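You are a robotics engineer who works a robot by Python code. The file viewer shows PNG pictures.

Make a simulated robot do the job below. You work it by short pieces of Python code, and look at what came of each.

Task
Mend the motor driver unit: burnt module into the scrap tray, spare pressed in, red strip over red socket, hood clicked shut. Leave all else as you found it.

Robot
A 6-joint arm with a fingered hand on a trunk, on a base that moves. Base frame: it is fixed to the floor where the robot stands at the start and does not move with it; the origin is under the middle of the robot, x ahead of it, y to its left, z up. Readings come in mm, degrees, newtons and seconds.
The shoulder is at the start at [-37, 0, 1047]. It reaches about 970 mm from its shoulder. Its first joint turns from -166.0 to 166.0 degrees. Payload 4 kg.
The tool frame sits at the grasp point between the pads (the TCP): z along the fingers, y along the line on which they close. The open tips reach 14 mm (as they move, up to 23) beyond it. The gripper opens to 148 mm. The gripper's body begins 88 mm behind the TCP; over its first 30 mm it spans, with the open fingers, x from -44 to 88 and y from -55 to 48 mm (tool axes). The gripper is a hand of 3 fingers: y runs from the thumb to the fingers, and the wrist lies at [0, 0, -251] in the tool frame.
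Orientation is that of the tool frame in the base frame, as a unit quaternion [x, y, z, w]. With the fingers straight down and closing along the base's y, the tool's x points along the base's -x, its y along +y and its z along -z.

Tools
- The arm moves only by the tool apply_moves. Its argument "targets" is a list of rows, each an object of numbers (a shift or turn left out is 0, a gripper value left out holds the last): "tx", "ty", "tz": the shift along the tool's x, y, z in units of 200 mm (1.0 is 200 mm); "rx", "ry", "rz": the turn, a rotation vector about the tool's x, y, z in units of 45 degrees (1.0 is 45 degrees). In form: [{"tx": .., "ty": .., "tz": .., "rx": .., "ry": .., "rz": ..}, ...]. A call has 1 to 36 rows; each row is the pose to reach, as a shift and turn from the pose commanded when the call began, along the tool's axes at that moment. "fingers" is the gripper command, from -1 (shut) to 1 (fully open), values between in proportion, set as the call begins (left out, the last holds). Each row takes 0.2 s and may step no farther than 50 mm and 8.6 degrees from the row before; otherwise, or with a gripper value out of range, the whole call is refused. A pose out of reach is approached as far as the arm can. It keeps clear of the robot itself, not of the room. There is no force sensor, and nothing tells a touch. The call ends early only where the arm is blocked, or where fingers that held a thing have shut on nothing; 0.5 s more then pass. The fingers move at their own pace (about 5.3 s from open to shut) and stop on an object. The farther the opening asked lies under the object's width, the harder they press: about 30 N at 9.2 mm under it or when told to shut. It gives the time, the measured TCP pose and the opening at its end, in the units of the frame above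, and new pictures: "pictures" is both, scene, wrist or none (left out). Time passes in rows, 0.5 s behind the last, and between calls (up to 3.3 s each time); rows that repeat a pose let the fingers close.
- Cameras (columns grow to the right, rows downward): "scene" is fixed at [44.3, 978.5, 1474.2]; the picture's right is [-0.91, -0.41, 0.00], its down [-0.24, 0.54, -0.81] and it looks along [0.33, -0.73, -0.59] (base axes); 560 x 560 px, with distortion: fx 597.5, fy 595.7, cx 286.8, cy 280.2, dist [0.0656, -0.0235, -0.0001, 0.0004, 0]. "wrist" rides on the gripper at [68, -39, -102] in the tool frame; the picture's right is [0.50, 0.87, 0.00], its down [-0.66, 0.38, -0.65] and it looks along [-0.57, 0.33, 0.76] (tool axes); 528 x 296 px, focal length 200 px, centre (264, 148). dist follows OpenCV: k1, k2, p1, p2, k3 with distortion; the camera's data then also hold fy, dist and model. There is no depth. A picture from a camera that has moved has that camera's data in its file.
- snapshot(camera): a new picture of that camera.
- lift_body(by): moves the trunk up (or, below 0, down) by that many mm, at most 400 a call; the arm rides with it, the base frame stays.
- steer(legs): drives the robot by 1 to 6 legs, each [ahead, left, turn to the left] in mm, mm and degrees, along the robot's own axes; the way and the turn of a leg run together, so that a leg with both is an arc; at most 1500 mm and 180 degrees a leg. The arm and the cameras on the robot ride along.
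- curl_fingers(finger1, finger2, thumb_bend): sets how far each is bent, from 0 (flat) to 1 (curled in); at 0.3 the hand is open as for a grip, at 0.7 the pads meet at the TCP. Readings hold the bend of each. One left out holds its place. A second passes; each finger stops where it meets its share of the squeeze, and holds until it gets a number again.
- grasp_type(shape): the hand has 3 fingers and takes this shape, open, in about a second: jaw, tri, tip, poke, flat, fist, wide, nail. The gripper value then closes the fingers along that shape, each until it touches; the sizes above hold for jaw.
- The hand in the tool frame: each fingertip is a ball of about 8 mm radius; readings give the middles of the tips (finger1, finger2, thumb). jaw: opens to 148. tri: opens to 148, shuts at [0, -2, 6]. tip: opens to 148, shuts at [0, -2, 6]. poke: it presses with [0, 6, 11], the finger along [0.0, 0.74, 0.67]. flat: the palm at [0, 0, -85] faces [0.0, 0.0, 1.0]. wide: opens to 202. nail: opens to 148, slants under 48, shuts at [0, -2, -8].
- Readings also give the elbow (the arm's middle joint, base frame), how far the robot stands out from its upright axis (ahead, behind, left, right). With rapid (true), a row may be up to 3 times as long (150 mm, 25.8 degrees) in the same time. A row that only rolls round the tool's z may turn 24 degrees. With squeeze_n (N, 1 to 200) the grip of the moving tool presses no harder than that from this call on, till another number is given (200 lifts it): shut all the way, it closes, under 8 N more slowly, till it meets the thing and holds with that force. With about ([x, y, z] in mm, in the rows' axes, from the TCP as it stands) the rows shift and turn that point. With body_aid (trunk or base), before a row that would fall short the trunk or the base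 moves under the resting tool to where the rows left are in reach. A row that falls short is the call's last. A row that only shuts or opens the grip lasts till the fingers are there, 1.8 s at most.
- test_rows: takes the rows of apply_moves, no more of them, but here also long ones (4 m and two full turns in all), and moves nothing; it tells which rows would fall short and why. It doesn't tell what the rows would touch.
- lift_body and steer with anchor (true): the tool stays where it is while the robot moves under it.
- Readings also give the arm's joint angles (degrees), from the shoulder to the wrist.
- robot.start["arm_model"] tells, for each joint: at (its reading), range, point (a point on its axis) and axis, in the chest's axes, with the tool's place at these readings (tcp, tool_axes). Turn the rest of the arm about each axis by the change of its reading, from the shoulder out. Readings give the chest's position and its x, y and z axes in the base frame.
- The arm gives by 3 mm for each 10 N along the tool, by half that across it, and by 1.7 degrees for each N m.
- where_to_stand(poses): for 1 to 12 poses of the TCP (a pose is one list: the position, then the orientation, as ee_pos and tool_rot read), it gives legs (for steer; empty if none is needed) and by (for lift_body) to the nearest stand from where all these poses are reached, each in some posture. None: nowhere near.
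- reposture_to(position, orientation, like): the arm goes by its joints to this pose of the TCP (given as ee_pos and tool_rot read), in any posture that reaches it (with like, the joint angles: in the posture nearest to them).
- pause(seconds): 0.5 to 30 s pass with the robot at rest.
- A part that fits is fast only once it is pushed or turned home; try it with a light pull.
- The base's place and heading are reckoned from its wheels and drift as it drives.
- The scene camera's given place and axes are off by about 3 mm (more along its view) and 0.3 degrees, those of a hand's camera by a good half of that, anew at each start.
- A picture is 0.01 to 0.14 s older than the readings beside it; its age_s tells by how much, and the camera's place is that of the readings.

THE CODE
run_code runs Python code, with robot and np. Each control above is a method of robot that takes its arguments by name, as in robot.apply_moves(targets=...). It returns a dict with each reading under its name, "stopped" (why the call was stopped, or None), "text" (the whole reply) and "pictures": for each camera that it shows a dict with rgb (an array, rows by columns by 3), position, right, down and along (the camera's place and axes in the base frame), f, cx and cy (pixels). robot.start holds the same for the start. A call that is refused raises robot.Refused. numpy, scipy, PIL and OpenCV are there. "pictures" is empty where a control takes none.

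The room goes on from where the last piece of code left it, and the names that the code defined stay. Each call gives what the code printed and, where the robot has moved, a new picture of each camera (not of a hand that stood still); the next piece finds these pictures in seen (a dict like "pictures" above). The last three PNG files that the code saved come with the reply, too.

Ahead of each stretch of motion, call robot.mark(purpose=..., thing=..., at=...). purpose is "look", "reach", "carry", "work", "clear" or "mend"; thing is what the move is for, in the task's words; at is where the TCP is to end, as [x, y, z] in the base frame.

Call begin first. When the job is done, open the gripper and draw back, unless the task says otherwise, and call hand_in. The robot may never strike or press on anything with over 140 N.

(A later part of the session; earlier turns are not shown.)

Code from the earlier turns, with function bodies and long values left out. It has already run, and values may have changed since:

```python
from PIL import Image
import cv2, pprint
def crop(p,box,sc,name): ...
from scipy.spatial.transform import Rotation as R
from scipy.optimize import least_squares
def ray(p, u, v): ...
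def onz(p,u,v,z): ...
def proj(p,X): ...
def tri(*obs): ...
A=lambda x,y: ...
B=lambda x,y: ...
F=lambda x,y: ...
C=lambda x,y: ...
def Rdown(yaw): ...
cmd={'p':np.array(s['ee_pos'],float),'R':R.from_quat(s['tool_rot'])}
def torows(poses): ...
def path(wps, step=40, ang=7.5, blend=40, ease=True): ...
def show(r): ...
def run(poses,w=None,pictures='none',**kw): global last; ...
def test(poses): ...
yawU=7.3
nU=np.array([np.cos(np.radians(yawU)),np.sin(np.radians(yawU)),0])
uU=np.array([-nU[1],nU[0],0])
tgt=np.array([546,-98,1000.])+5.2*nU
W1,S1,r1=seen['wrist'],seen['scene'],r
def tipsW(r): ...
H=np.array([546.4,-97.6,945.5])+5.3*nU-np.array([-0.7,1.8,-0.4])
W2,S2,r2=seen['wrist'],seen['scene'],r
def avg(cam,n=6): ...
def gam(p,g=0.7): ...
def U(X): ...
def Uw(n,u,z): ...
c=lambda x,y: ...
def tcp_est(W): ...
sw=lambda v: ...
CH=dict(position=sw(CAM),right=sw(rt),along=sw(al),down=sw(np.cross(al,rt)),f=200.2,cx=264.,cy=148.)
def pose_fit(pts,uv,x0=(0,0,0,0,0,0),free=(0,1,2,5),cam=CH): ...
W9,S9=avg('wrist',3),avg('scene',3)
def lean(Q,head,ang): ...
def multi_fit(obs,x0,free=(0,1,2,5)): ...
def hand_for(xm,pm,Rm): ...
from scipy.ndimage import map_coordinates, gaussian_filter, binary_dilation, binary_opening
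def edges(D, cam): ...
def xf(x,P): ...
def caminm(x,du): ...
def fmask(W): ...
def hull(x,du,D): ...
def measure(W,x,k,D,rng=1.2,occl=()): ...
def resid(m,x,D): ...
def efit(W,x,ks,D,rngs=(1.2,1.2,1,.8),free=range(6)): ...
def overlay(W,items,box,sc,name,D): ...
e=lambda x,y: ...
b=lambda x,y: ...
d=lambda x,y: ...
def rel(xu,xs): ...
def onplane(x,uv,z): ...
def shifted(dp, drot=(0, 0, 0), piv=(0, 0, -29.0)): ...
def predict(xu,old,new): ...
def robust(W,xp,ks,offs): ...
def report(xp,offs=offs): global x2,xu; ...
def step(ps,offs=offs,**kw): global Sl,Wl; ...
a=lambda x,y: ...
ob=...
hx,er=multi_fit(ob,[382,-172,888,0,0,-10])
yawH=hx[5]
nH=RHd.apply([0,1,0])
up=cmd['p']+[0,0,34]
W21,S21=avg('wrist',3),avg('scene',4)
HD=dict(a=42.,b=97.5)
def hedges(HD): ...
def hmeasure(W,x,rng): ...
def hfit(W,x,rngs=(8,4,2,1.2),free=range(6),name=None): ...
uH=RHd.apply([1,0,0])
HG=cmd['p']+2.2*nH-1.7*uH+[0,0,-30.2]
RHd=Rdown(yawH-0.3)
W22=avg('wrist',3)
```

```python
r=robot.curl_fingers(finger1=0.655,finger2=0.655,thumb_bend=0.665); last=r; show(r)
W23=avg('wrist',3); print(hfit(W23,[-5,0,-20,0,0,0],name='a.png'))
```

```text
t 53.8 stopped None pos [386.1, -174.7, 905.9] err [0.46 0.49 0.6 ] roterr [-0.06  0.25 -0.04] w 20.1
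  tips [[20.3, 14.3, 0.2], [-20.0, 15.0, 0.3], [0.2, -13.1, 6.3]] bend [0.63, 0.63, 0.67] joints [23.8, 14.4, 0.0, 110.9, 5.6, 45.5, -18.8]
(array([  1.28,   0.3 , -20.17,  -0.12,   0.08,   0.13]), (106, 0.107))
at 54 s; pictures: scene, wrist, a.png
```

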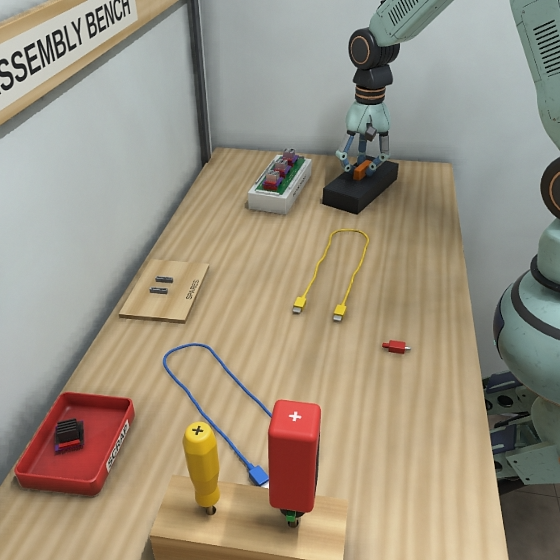

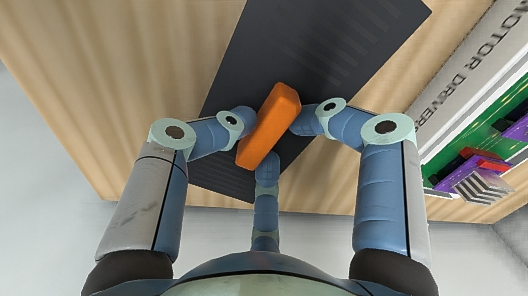

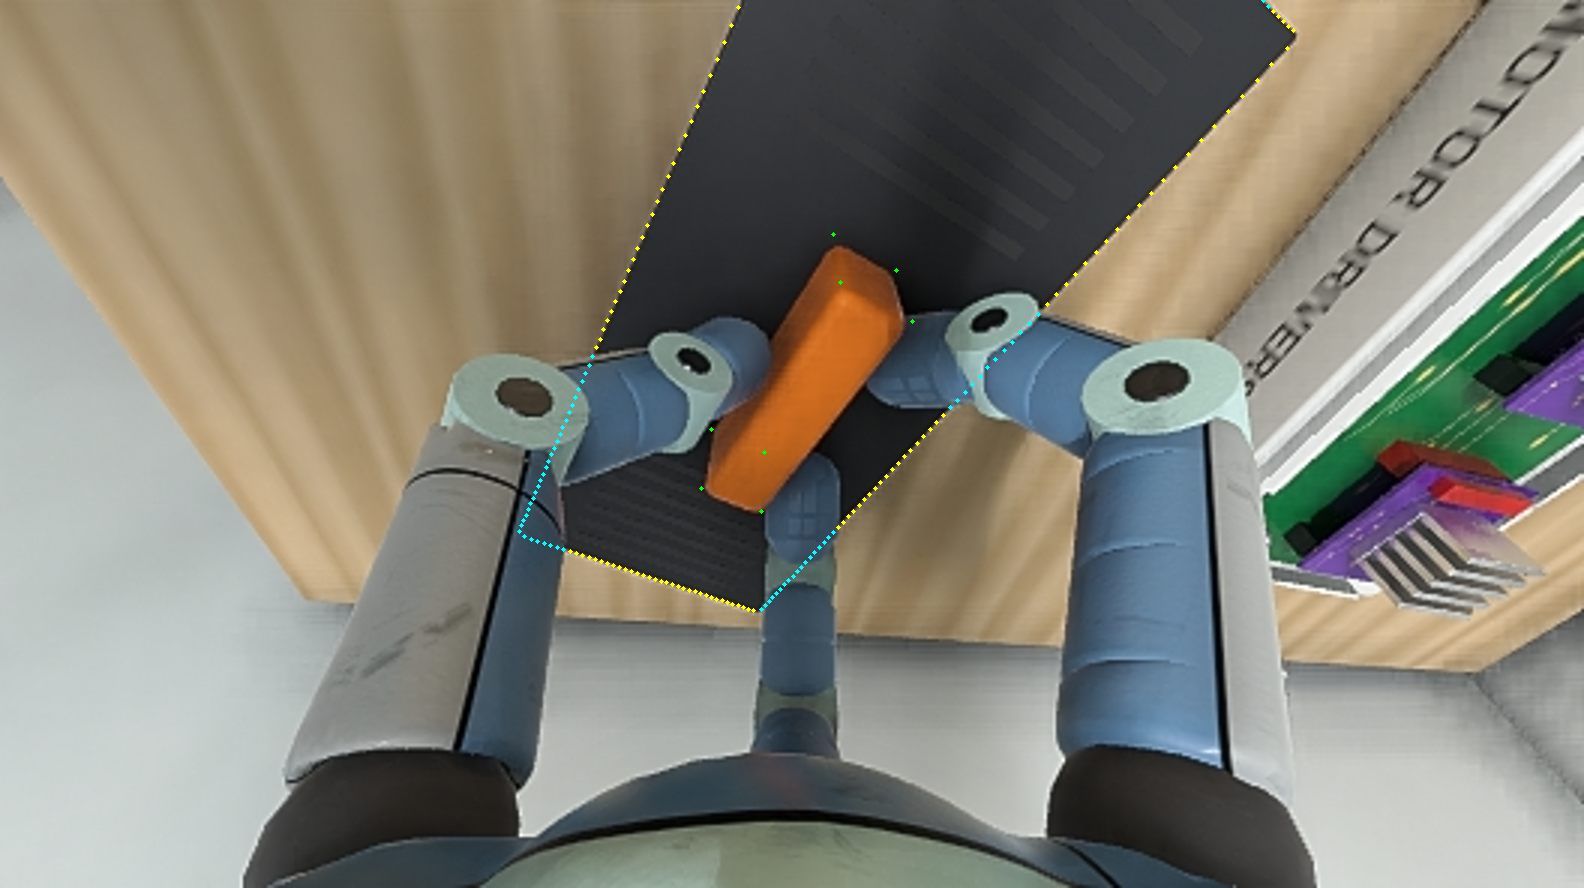

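```python
xh=np.array([1.28,0.3,-20.17,-0.12,0.08,0.13])
RUh=R.from_euler('z',yawU+0.05,degrees=True)
seat=Uw(-0.6,-2.6,926.7)
robot.mark(purpose='carry',thing='hood',at=hand_for(xh,seat,RUh)[0].tolist())
r=run([(HG+[0,0,z],RHd) for z in (3,8,14)])
W24=avg('wrist',2); xh2,q=hfit(W24,xh,name='a.png'); print(xh2,q)
if np.abs(xh2-xh).max()<3 and q[1]<.4:
    ph,Qh=hand_for(xh2,seat+[0,0,42],RUh)
    r=run(path([(HG+[0,0,105],Rdown(yawH+3)),(ph+[0,0,28],Qh),(ph,Qh)],step=30,blend=28))
    W25,S25=avg('wrist',3),avg('scene',3); xh3,q=hfit(W25,xh2,name='a.png'); print(xh3,q); crop(S25,(230,105,330,225),8,'b.png')
```

```text
t 54.6 stopped None pos [385.4, -174.9, 920.1] err [-0.24  0.29  0.8 ] roterr [-0.15  0.17 -0.04] w 20.2
  tips [[20.9, 15.5, 0.0], [-20.0, 15.0, 0.3], [0.2, -13.1, 6.3]] bend [0.63, 0.63, 0.67] joints [23.8, 13.2, 0.0, 110.1, 5.5, 47.5, -18.6]
[  1.37   0.34 -20.06  -0.21  -0.45   0.19] (93, 0.094)
t 57.4 stopped None pos [546.0, -99.7, 989.5] err [1.02 1.11 0.73] roterr [-0.19  0.01 -0.19] w 20.2
  tips [[20.9, 15.5, 0.0], [-20.0, 15.0, 0.3], [0.2, -13.1, 6.3]] bend [0.63, 0.63, 0.67] joints [10.5, 26.8, 0.0, 73.1, 2.0, 70.4, -18.0]
[  1.46   0.22 -20.02  -0.11  -0.42   0.3 ] (75, 0.141)
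at 57 s; pictures: scene, wrist, a.png, b.png
```

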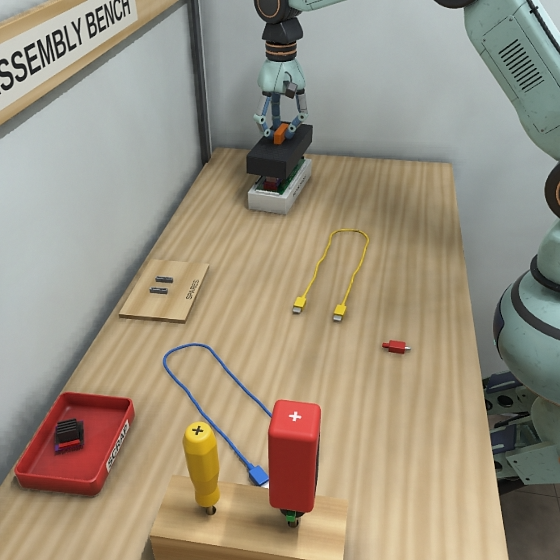

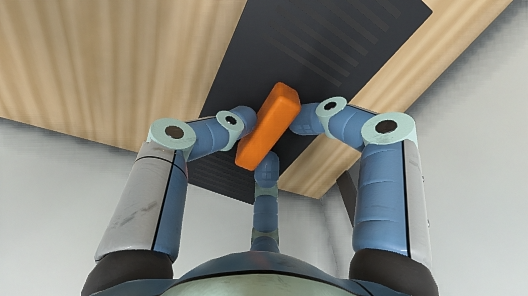

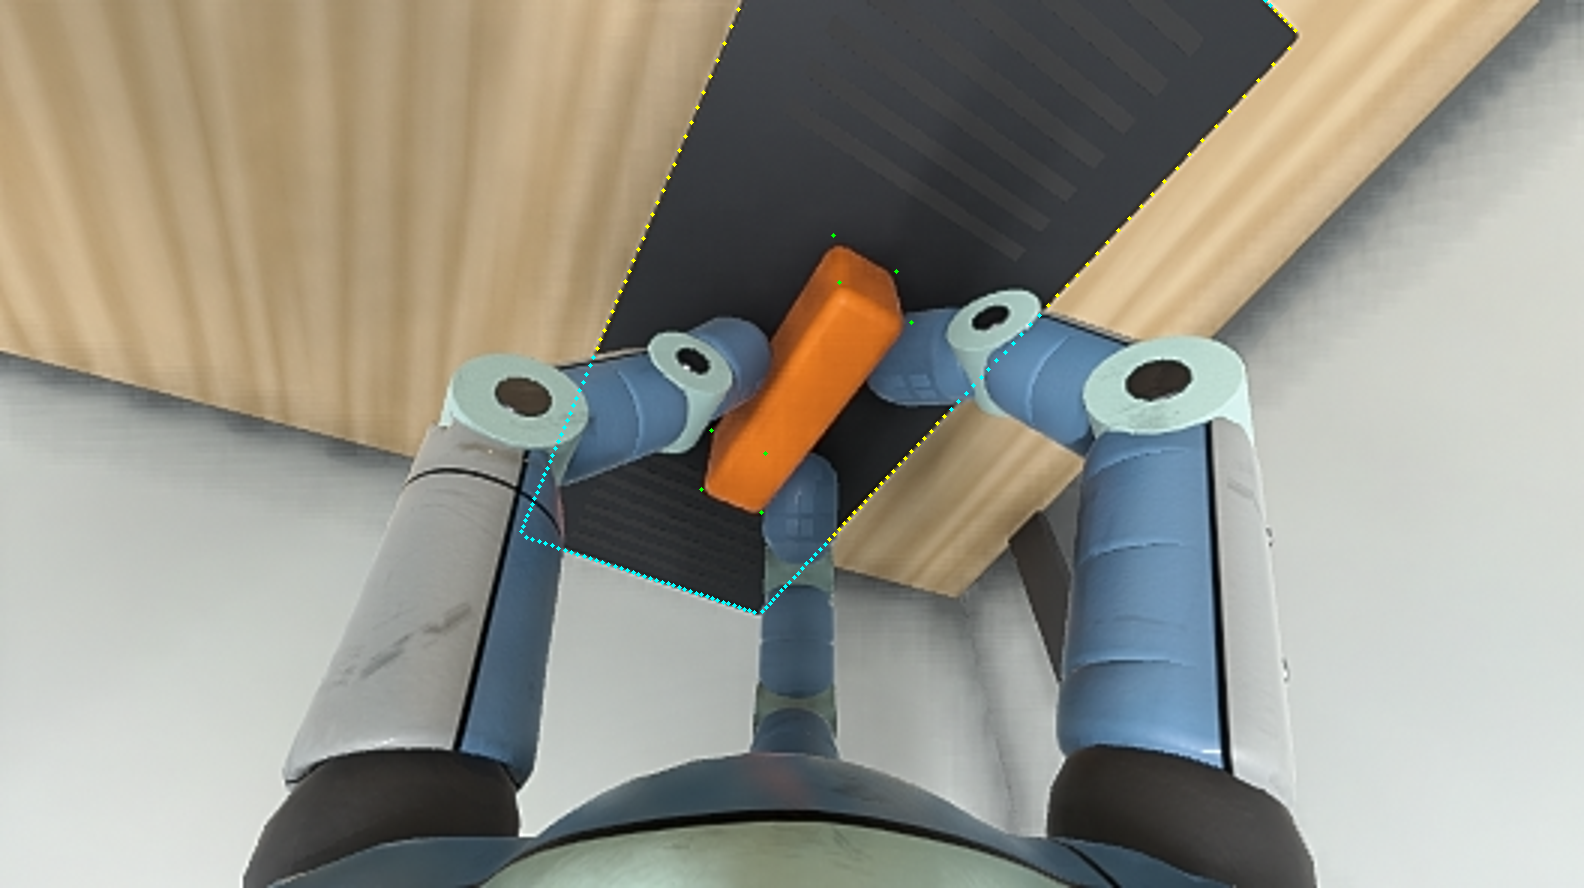

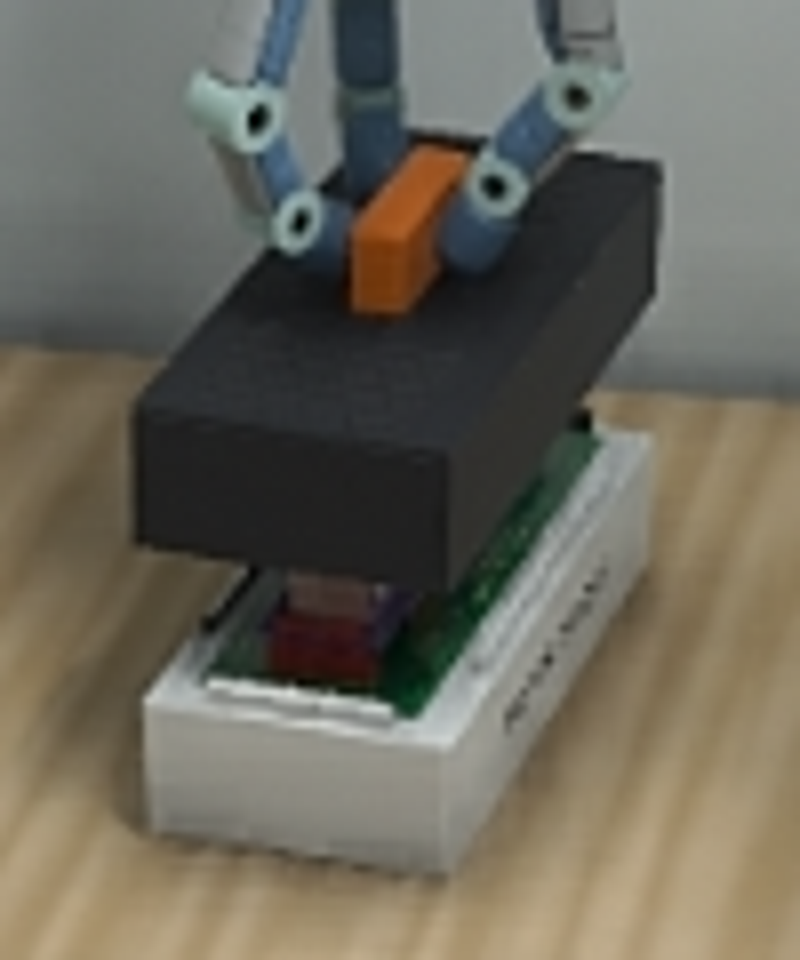

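```python
ph,Qh=hand_for(xh3,seat,RUh)
r=run([(ph+[0,0,z],Qh) for z in (35,25,16,11.5,10)])
W26,S26=avg('wrist',3),avg('scene',4); xh4,q=hfit(W26,xh3); print(xh4,q); crop(S26,(230,105,330,225),8,'b.png')
# table-plane alignment, in the frame of the shut hood as seen in W1/W2
x2ref=hfit(W2,[-5,0,-19,-0.1,0.1,0],free=(0,1,2,5))[0]; x1ref=hfit(W1,[-5,-2,-72,0,0,0])[0]; print(x2ref,x1ref)
gn,gu=np.meshgrid(np.arange(-260,260,1.),np.arange(-330,170,1.)); GP=np.c_[gn.ravel(),gu.ravel(),np.full(gn.size,-77.5)]
def warp(W,x,mask=False):
    q=proj(CH,xf(x,GP))-.5
    if mask:
        im=W['rgb'].astype(float); bad=fmask(W)|binary_dilation(im.max(2)<90,iterations=4)
        bad[110:,75:200]=1; bad[105:,325:440]=1; bad[95:,190:340]=1
        return map_coordinates((~bad).astype(float),[q[:,1],q[:,0]],order=0,cval=0).reshape(gn.shape)>0
    im=W['rgb'].astype(float); ch=np.log(im[...,2]+5)-np.log(im[...,0]+5)*.6
    return map_coordinates(ch,[q[:,1],q[:,0]],order=1,mode='nearest').reshape(gn.shape)
from scipy.ndimage import binary_erosion
hp=lambda a:gaussian_filter(a,1.5)-gaussian_filter(a,5)
def align(Wr,xr,W,x0,free=(0,1,2,5)):
    m=binary_erosion(warp(Wr,xr,1)&warp(W,x0,1),iterations=8); A_=hp(warp(Wr,xr)); free=list(free)
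    m&=(gu>-272+ (gn)*0.14-12)&(gn<200-0.14*gu+5)
    def f(y):
        x=np.array(x0,float);x[free]=y-100;return (hp(warp(W,x))-A_)[m]
    o=least_squares(f,np.array(x0,float)[free]+100,diff_step=5e-4,loss='soft_l1',f_scale=.005);x=np.array(x0,float);x[free]=o.x-100
    return x,np.std(o.fun)/np.std(A_[m]),m.sum()
for Wr,xr in ((W2,x2ref),(W1,x1ref)):
    for fr in ((0,1,2,5),range(6)):
        x,e_,n_=align(Wr,xr,W26,xh4+[0,0,-10,0,0,0],fr); print(x,e_,n_,'hood vs seat',rel(x,xh4)[1:])
```

```text
t 58.7 stopped None pos [544.6, -99.6, 956.9] err [-0.26  1.07  0.17] roterr [-0.   -0.02 -0.08] w 20.2
  tips [[20.9, 15.5, 0.0], [-20.0, 15.0, 0.3], [0.2, -13.1, 6.3]] bend [0.63, 0.63, 0.67] joints [10.4, 28.3, 0.0, 76.1, 2.0, 65.9, -18.1]
[  1.46   0.23 -20.03  -0.14  -0.46   0.29] (75, 0.142)
[ -6.14   0.48 -19.1   -0.1    0.1    0.02] [ -5.52  -2.74 -71.5   -0.07   0.19   0.06]
[  0.66   0.46 -29.26  -0.14  -0.46   0.14] 0.14064517185963954 27595 hood vs seat (array([ 0.87, -0.26,  9.22]), array([ 0.  , -0.  ,  0.15]))
[  1.1    0.61 -29.25  -0.07  -0.3    0.14] 0.1367341834389141 27595 hood vs seat (array([ 0.49, -0.43,  9.22]), array([-0.07, -0.16,  0.15]))
[  0.52   0.2  -29.97  -0.14  -0.46   0.19] 0.15337585273848678 30619 hood vs seat (array([ 1.02, -0.  ,  9.94]), array([ 0. , -0. ,  0.1]))
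[  1.3    0.55 -30.06   0.02  -0.16   0.16] 0.13228271152233698 30619 hood vs seat (array([ 0.34, -0.4 , 10.03]), array([-0.16, -0.3 ,  0.13]))
at 59 s; pictures: scene, wrist, b.png
```

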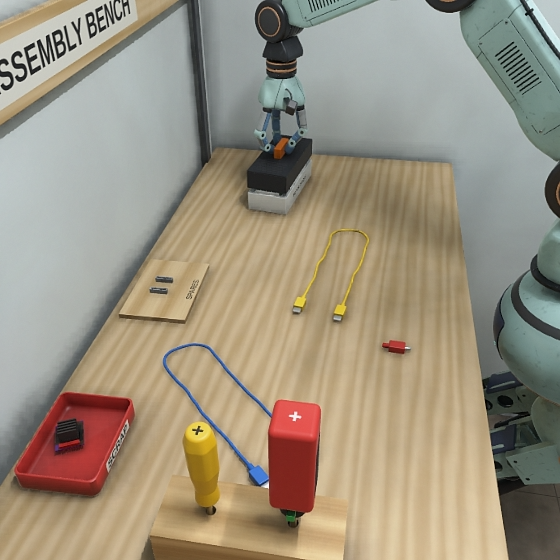

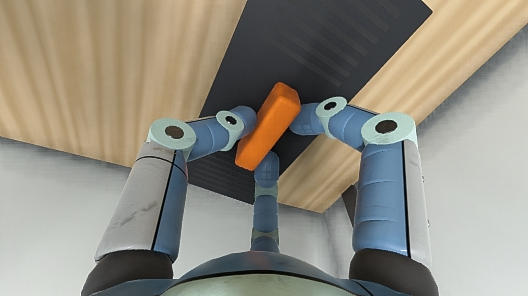

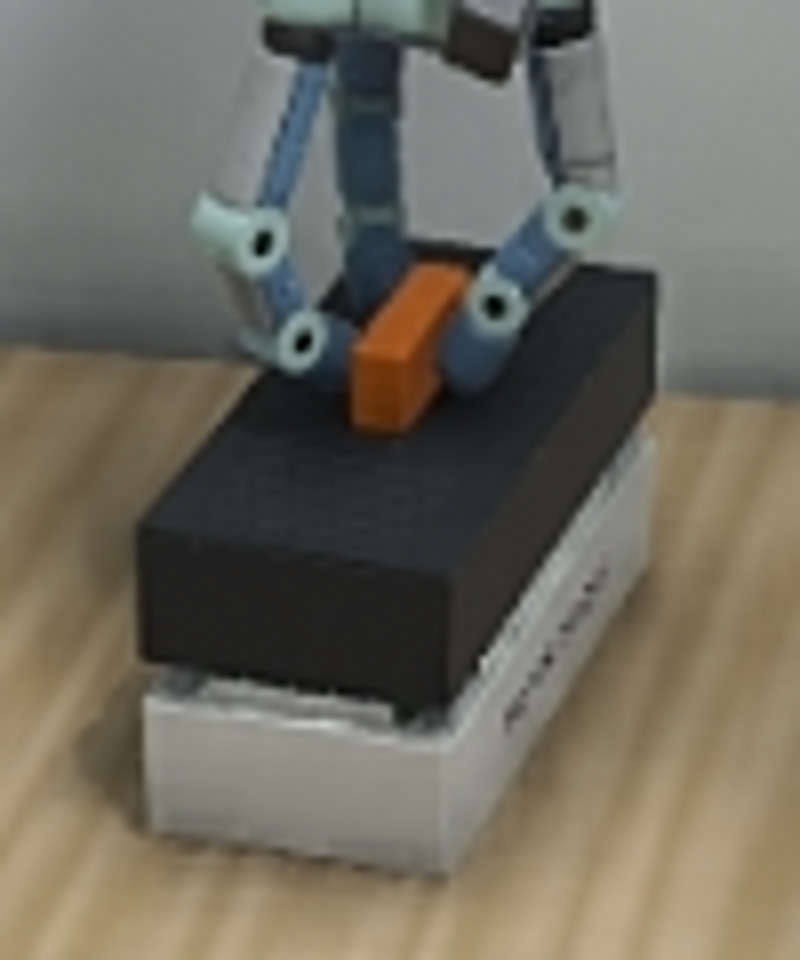

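```python
ph=ph-0.5*nU+0.3*uU
robot.mark(purpose='work',thing='hood',at=ph.tolist())
def hreport(z0):
    global Wl,Sl
    Wl,Sl=avg('wrist',3),avg('scene',4); x_,q=hfit(Wl,xh4,name='a.png'); print(x_,q); crop(Sl,(230,105,330,225),8,'b.png')
    for Wr,xr in ((W2,x2ref),(W1,x1ref)):
        x,e_,n_=align(Wr,xr,Wl,x_+[0,0,-z0,0,0,0],range(6)); print(x,round(e_,3),'hood vs seat',rel(x,x_)[1:])
r=run([(ph+[0,0,z],Qh) for z in (7.5,5,3,1,-1,-3,-5,-7.5)])
hreport(1)
```

```text
t 60.8 stopped None pos [545.8, -100.0, 945.0] err [1.47 0.44 5.77] roterr [-0.07 -0.27 -0.08] w 18.5
  tips [[16.6, 15.5, 2.4], [-17.1, 14.9, 2.9], [0.5, -13.9, 4.3]] bend [0.64, 0.64, 0.65] joints [10.3, 29.0, 0.0, 76.8, 2.1, 64.3, -18.1]
[  0.41   0.81 -17.     0.32  -0.1    0.28] (75, 0.11)
[  0.45   0.78 -18.01  -0.05  -0.12   0.15] 0.128 hood vs seat (array([-0.05,  0.21,  1.01]), array([0.37, 0.02, 0.13]))
[  0.63   0.57 -18.69   0.04   0.01   0.22] 0.137 hood vs seat (array([-0.16,  0.38,  1.69]), array([ 0.28, -0.1 ,  0.06]))
at 61 s; pictures: scene, wrist, a.png, b.png
```

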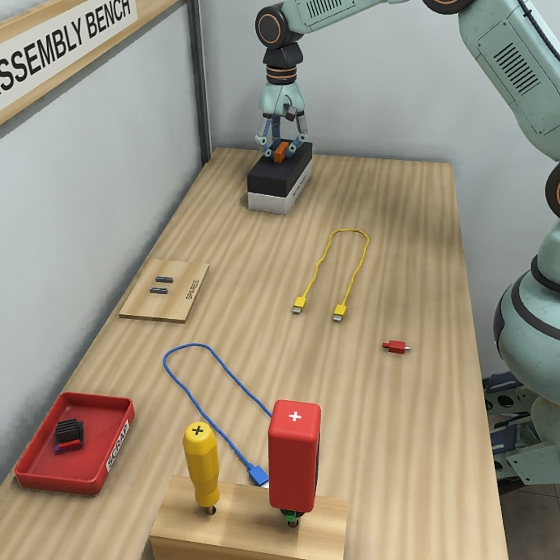

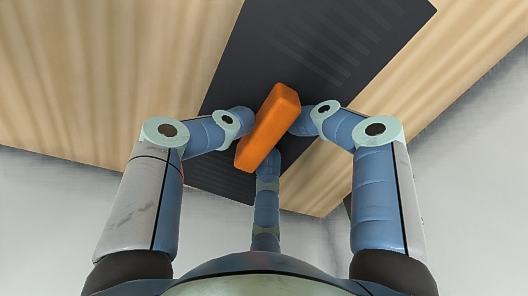

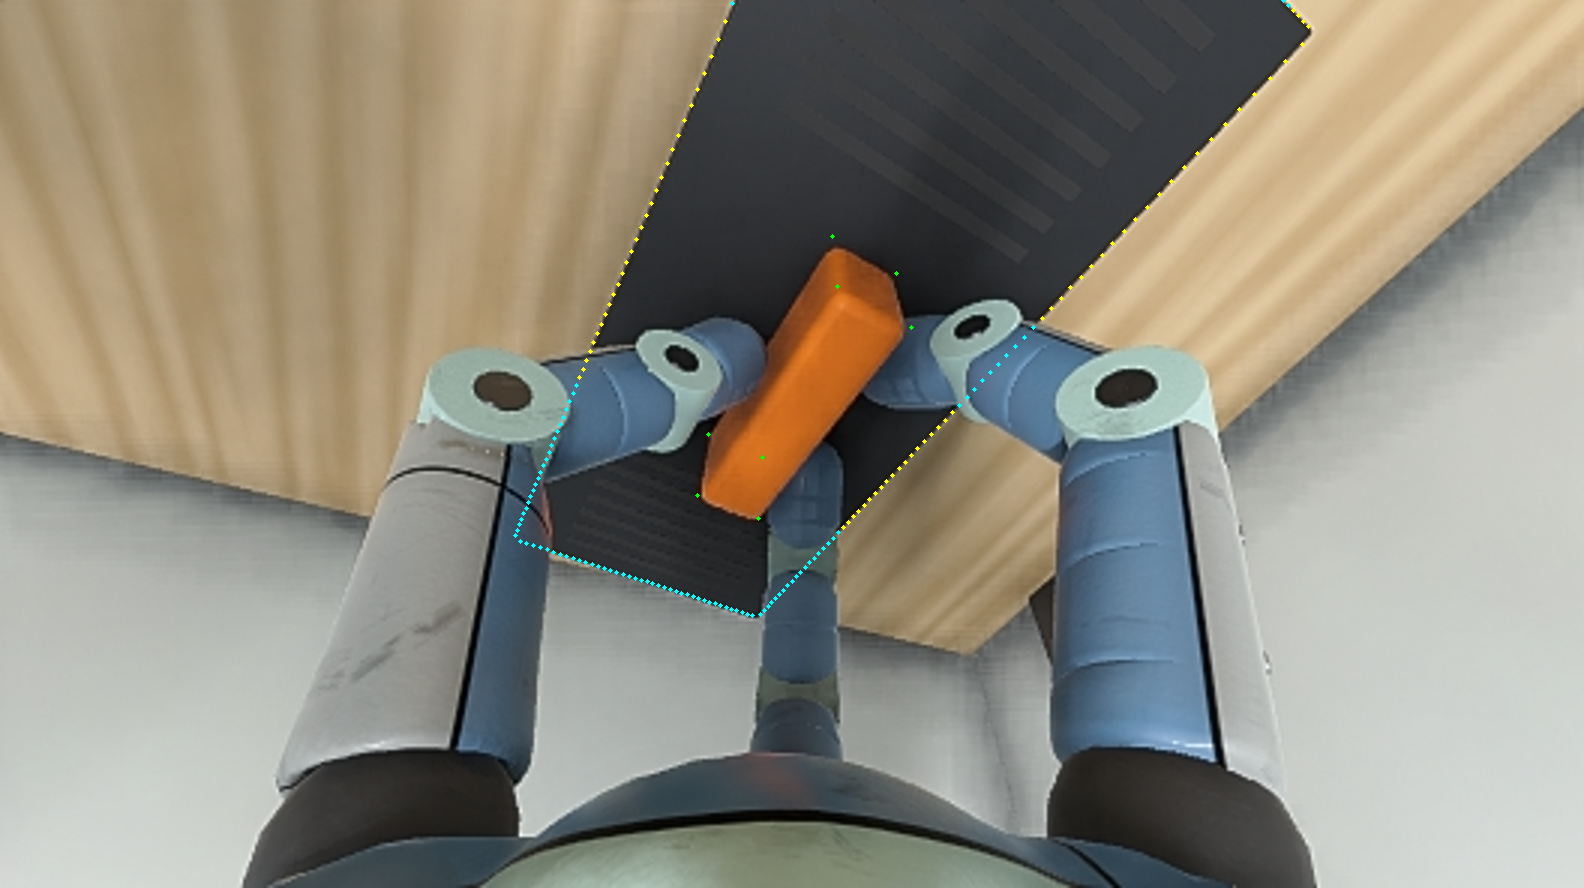

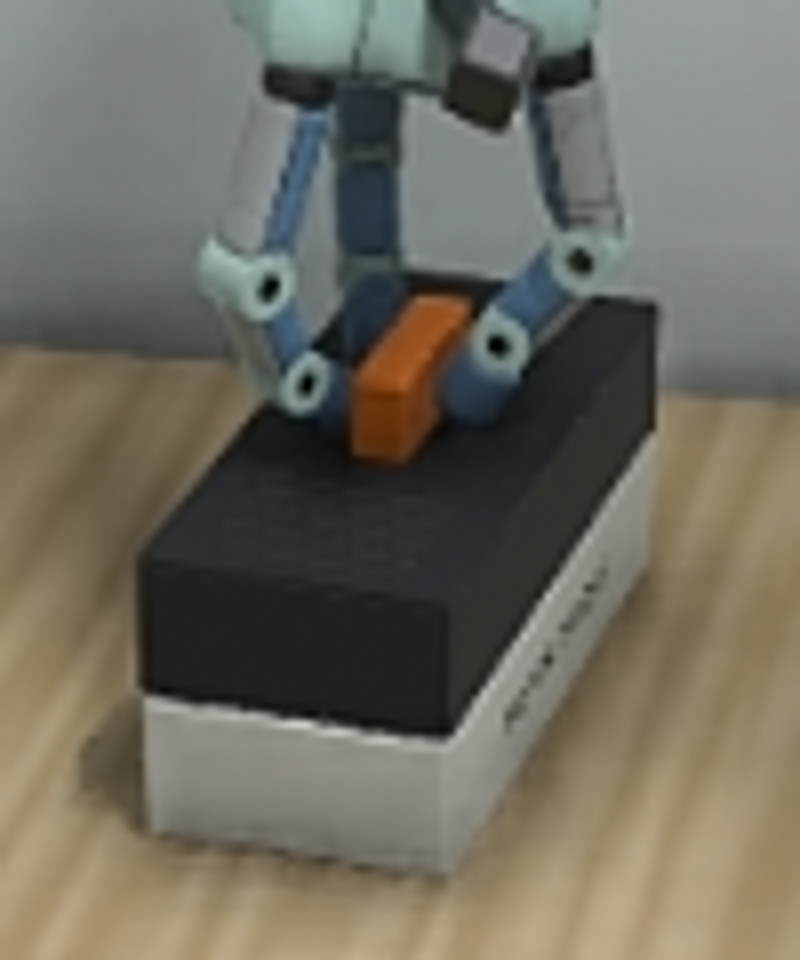

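```python
W27,S27=Wl,Sl
r=run([(ph+[0,0,z],Qh) for z in (-9.5,-11.5,-13.5,-15.5,-16.5)])
xh4=np.array([0.41,0.81,-16.,0.1,-0.1,0.28])
hreport(0)
def cmp(Sa,Sb,name):
    box=(240,135,320,220)
    ims=[np.array(Image.fromarray(S['rgb']).crop(box).resize((640,680),Image.BICUBIC)) for S in (Sa,Sb)]
    df=np.clip(128+2*(ims[1].astype(int)-ims[0]),0,255).astype(np.uint8)
    Image.fromarray(np.hstack(ims+[df])).save(name)
cmp(S1,S27,'b.png');cmp(S1,Sl,'c.png')
```

```text
t 62.3 stopped None pos [545.2, -99.5, 943.8] err [ 0.87  0.94 13.57] roterr [-0.19  0.29  0.  ] w 18.5
  tips [[16.6, 15.4, 3.4], [-16.4, 16.5, 3.1], [-0.7, -13.2, 3.8]] bend [0.63, 0.63, 0.66] joints [10.2, 29.4, 0.0, 76.3, 1.8, 64.9, -17.8]
[  1.72   1.15 -17.23   0.02  -1.11   0.28] (73, 0.068)
[  1.67   0.86 -17.02  -0.02  -0.69   0.26] 0.13 hood vs seat (array([ 0.26,  0.31, -0.21]), array([ 0.04, -0.42,  0.02]))
[  1.92   0.72 -17.76   0.11  -0.53   0.29] 0.162 hood vs seat (array([0.1 , 0.39, 0.54]), array([-0.09, -0.58, -0.01]))
at 62 s; pictures: scene, wrist, a.png, b.png, c.png
```

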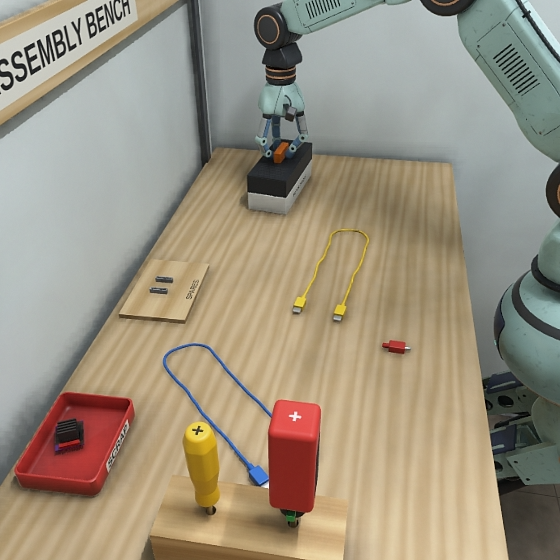

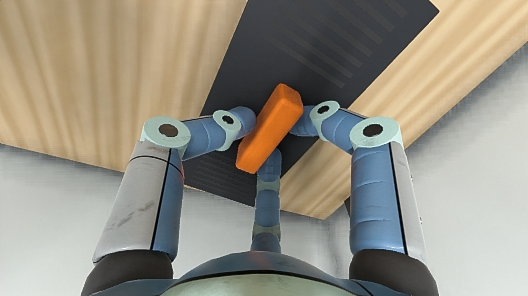

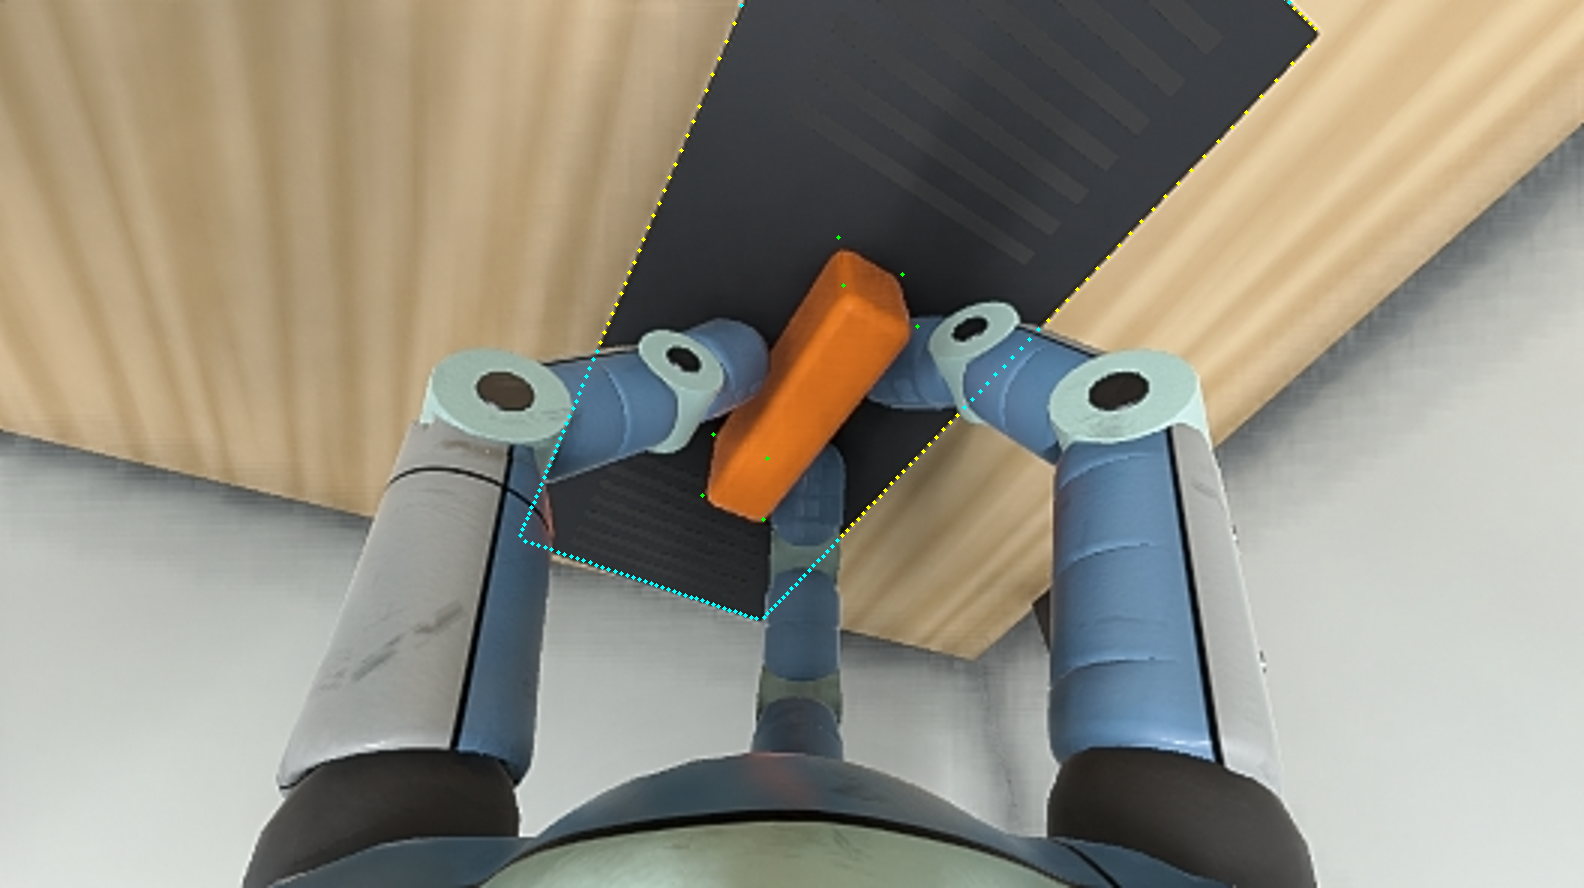

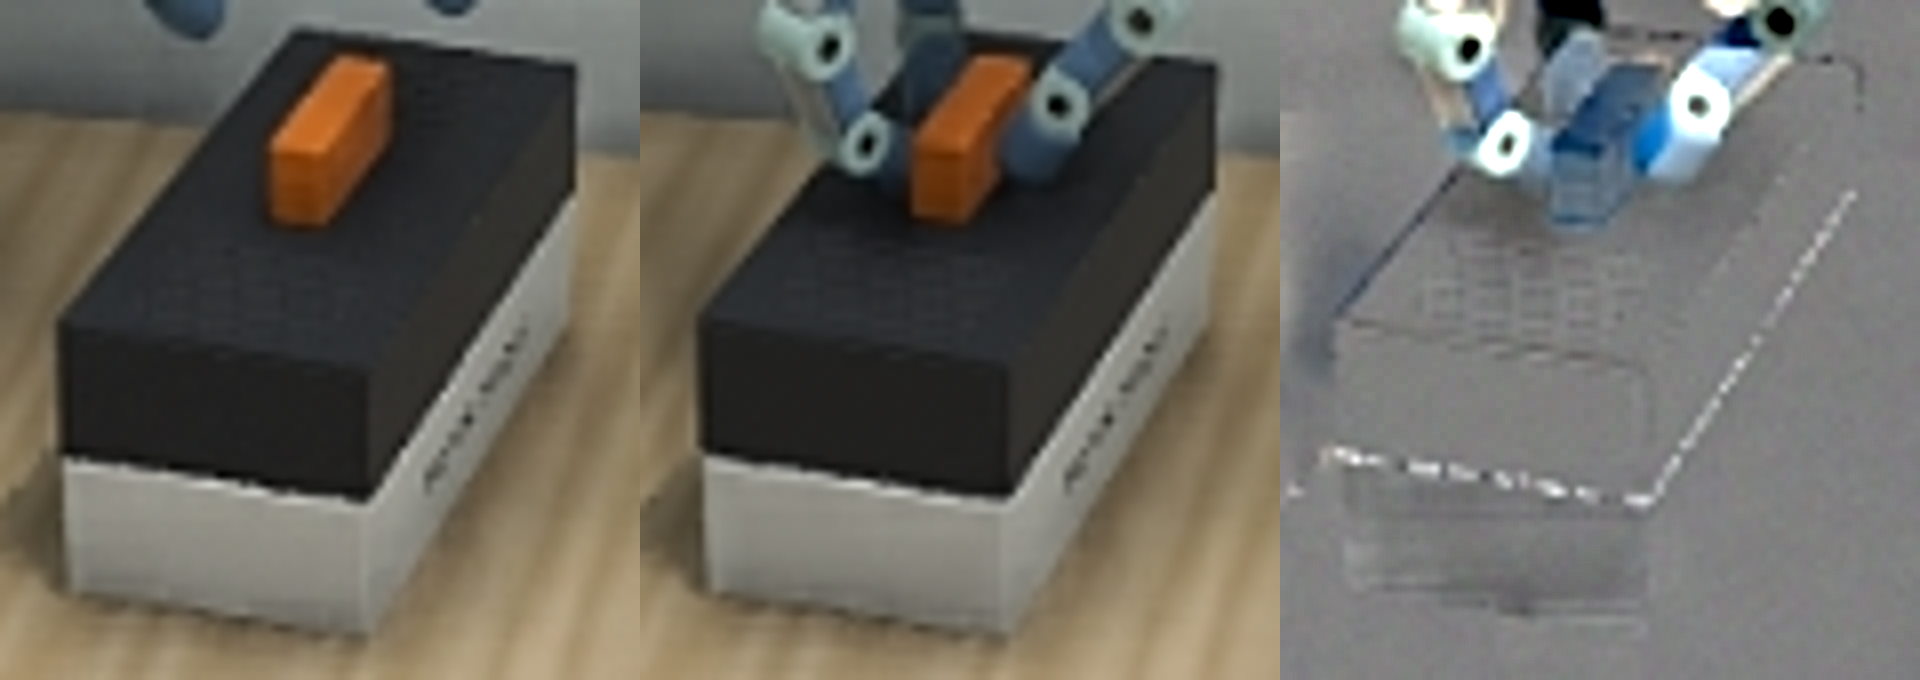

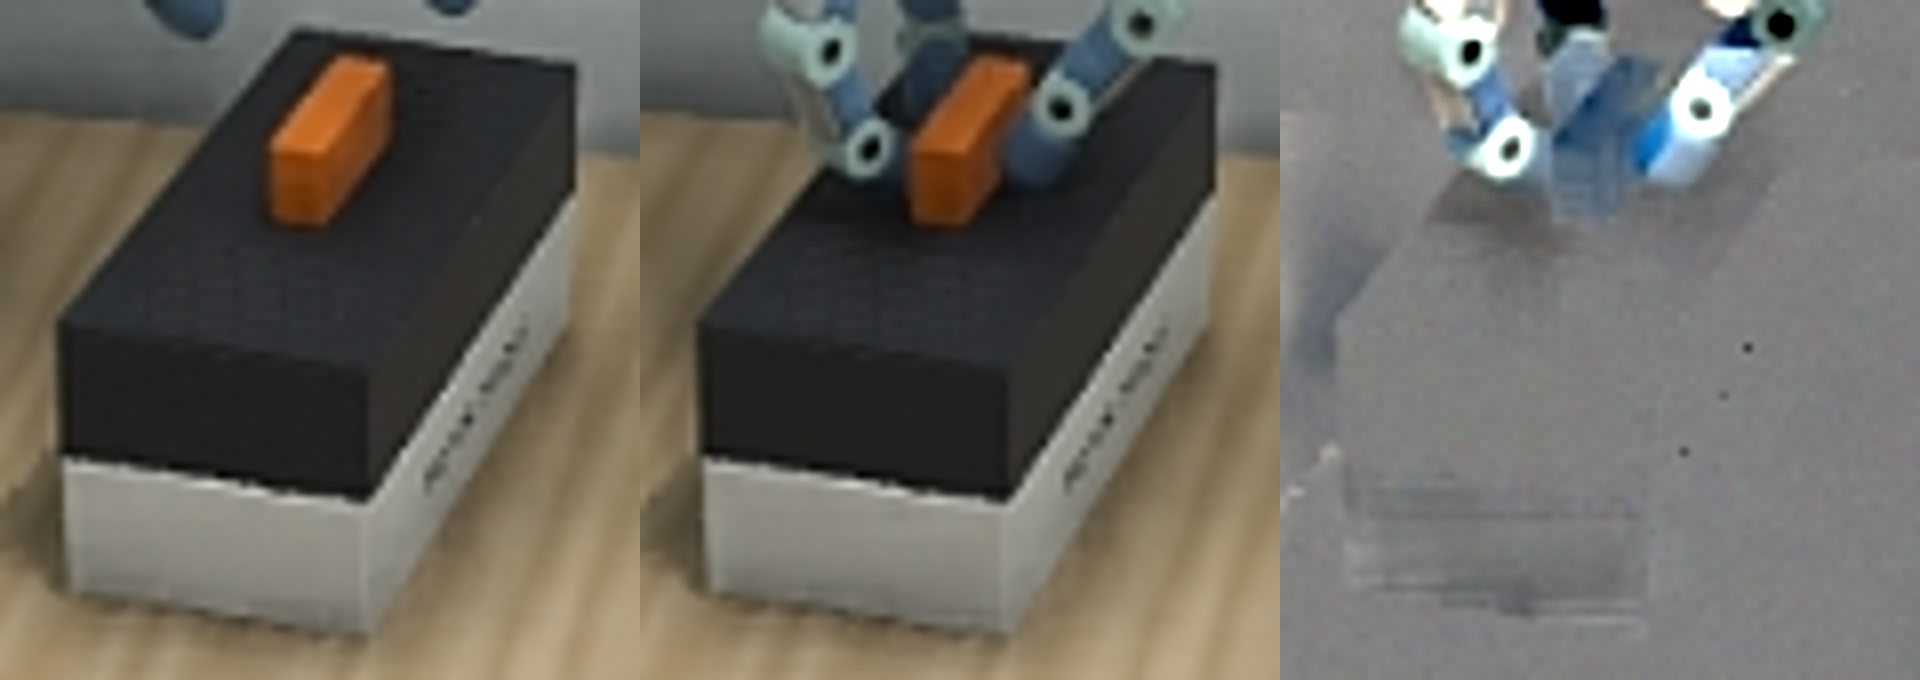

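```python
r=run([(ph+[0,0,z],Qh) for z in (-11,-6,-3,-1.3,-0.7)])
hreport(0); cmp(S1,Sl,'c.png')
```

```text
t 63.8 stopped None pos [546.5, -100.3, 947.2] err [2.17 0.14 1.17] roterr [-0.08 -0.11  0.08] w 21.2
  tips [[18.1, 13.5, 0.1], [-19.7, 14.3, -0.6], [-0.4, -17.0, 7.6]] bend [0.64, 0.63, 0.67] joints [10.4, 28.8, 0.0, 76.5, 2.0, 64.8, -18.1]
[ -0.26   2.14 -20.18  -0.11   0.35   0.22] (78, 0.185)
[ -0.33   2.01 -20.54  -0.12  -0.24   0.23] 0.114 hood vs seat (array([-0.23,  0.14,  0.37]), array([ 0.01,  0.58, -0.01]))
[ -0.1    1.51 -21.34   0.01  -0.09   0.24] 0.156 hood vs seat (array([-0.38,  0.58,  1.16]), array([-0.12,  0.43, -0.03]))
at 64 s; pictures: scene, wrist, a.png, b.png, c.png
```

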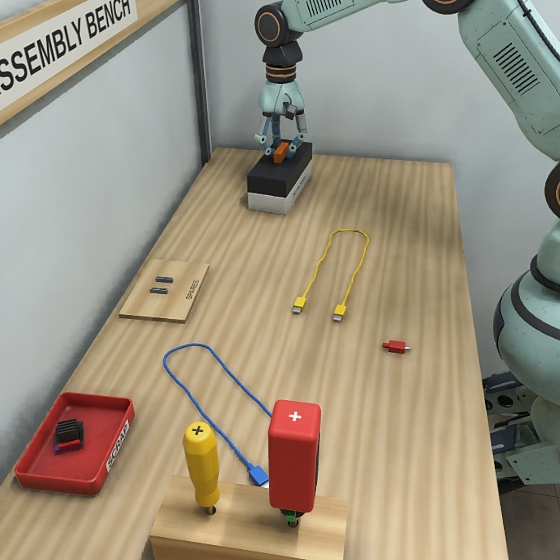

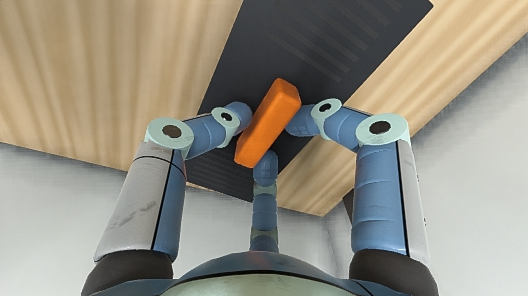

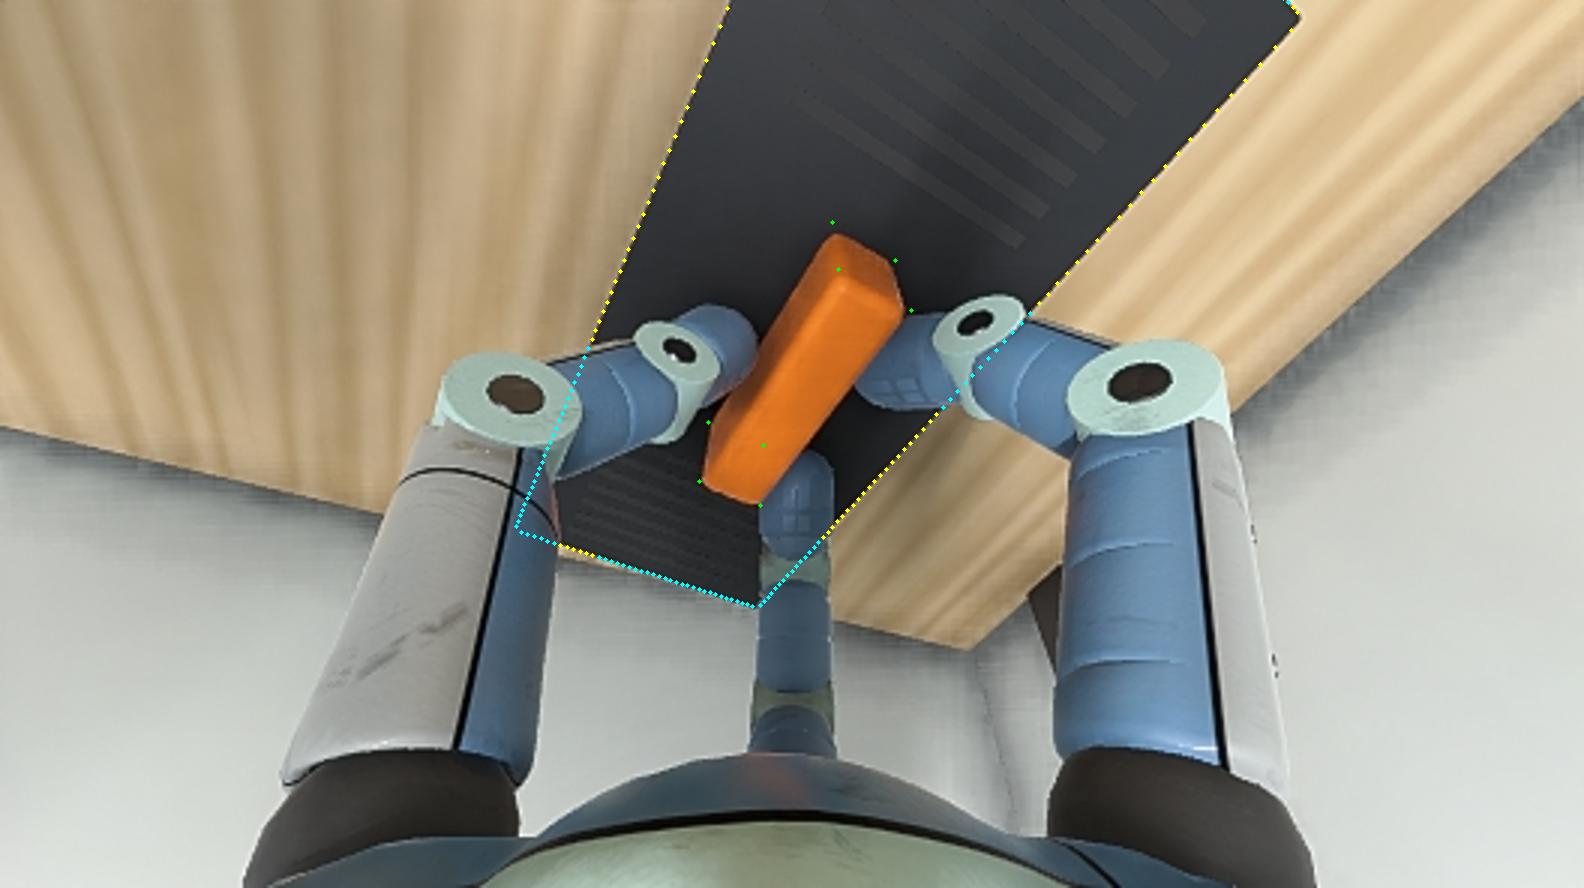

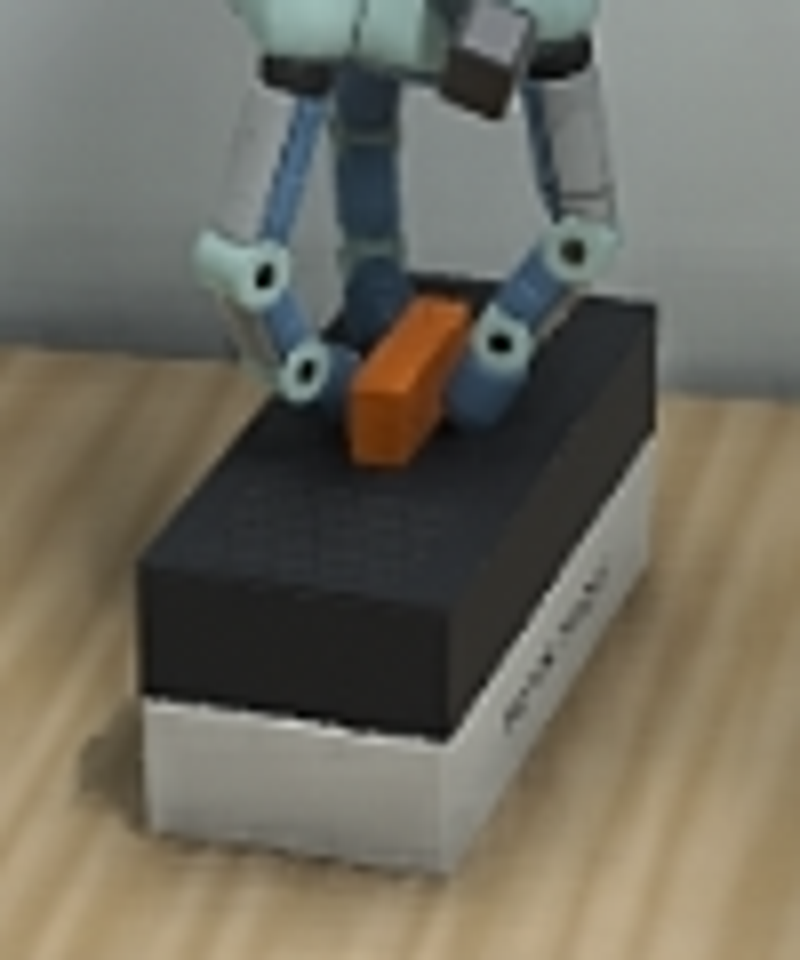

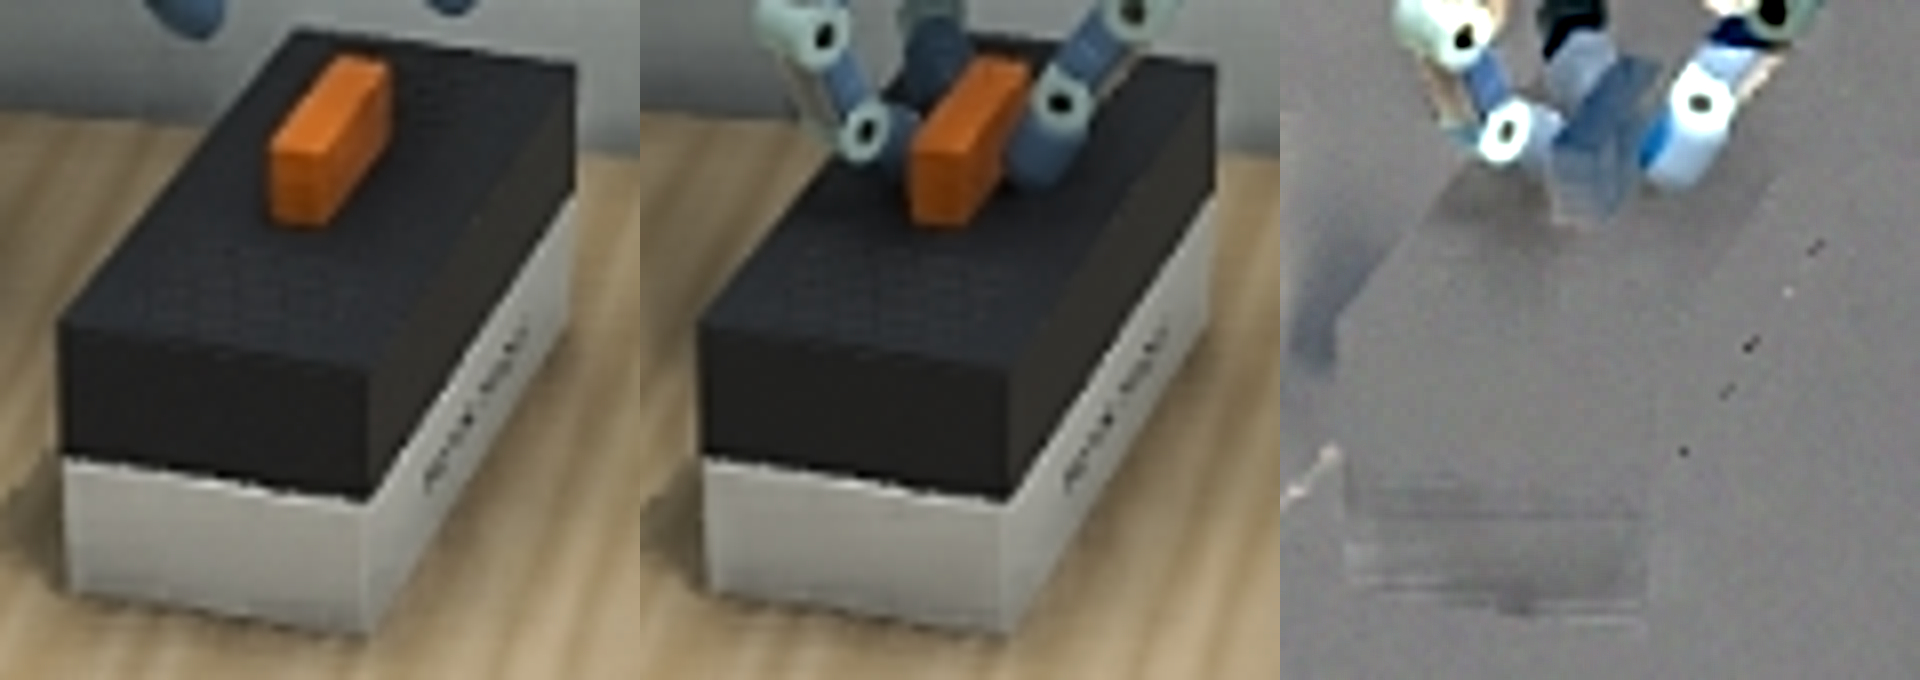

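```python
xh4=np.array([-0.26,2.0,-21,-0.1,0.,0.22])
r=run([(ph+[0,0,z],Qh) for z in (0.8,1.8)])
hreport(0); cmp(S1,Sl,'c.png')
```

```text
t 64.7 stopped None pos [546.6, -98.3, 948.2] err [ 2.27  2.14 -0.33] roterr [-0.08 -0.11  0.08] w 15.9
  tips [[9.5, 10.1, -0.2], [-10.0, 10.4, -2.0], [0.7, -17.7, 7.4]] bend [0.7, 0.71, 0.67] joints [10.3, 28.7, 0.0, 76.4, 2.1, 64.9, -18.1]
[ -3.74   1.22 -20.33  -0.06  -1.72   0.2 ] (70, 0.107)
[ -0.53   1.07 -22.05  -0.11  -0.23   0.2 ] 0.12 hood vs seat (array([-2.44,  0.18,  1.74]), array([ 0.05, -1.49, -0.  ]))
[ -0.26   0.24 -22.94   0.06  -0.06   0.15] 0.149 hood vs seat (array([-2.63,  0.92,  2.63]), array([-0.13, -1.66,  0.05]))
at 65 s; pictures: scene, wrist, a.png, b.png, c.png
```

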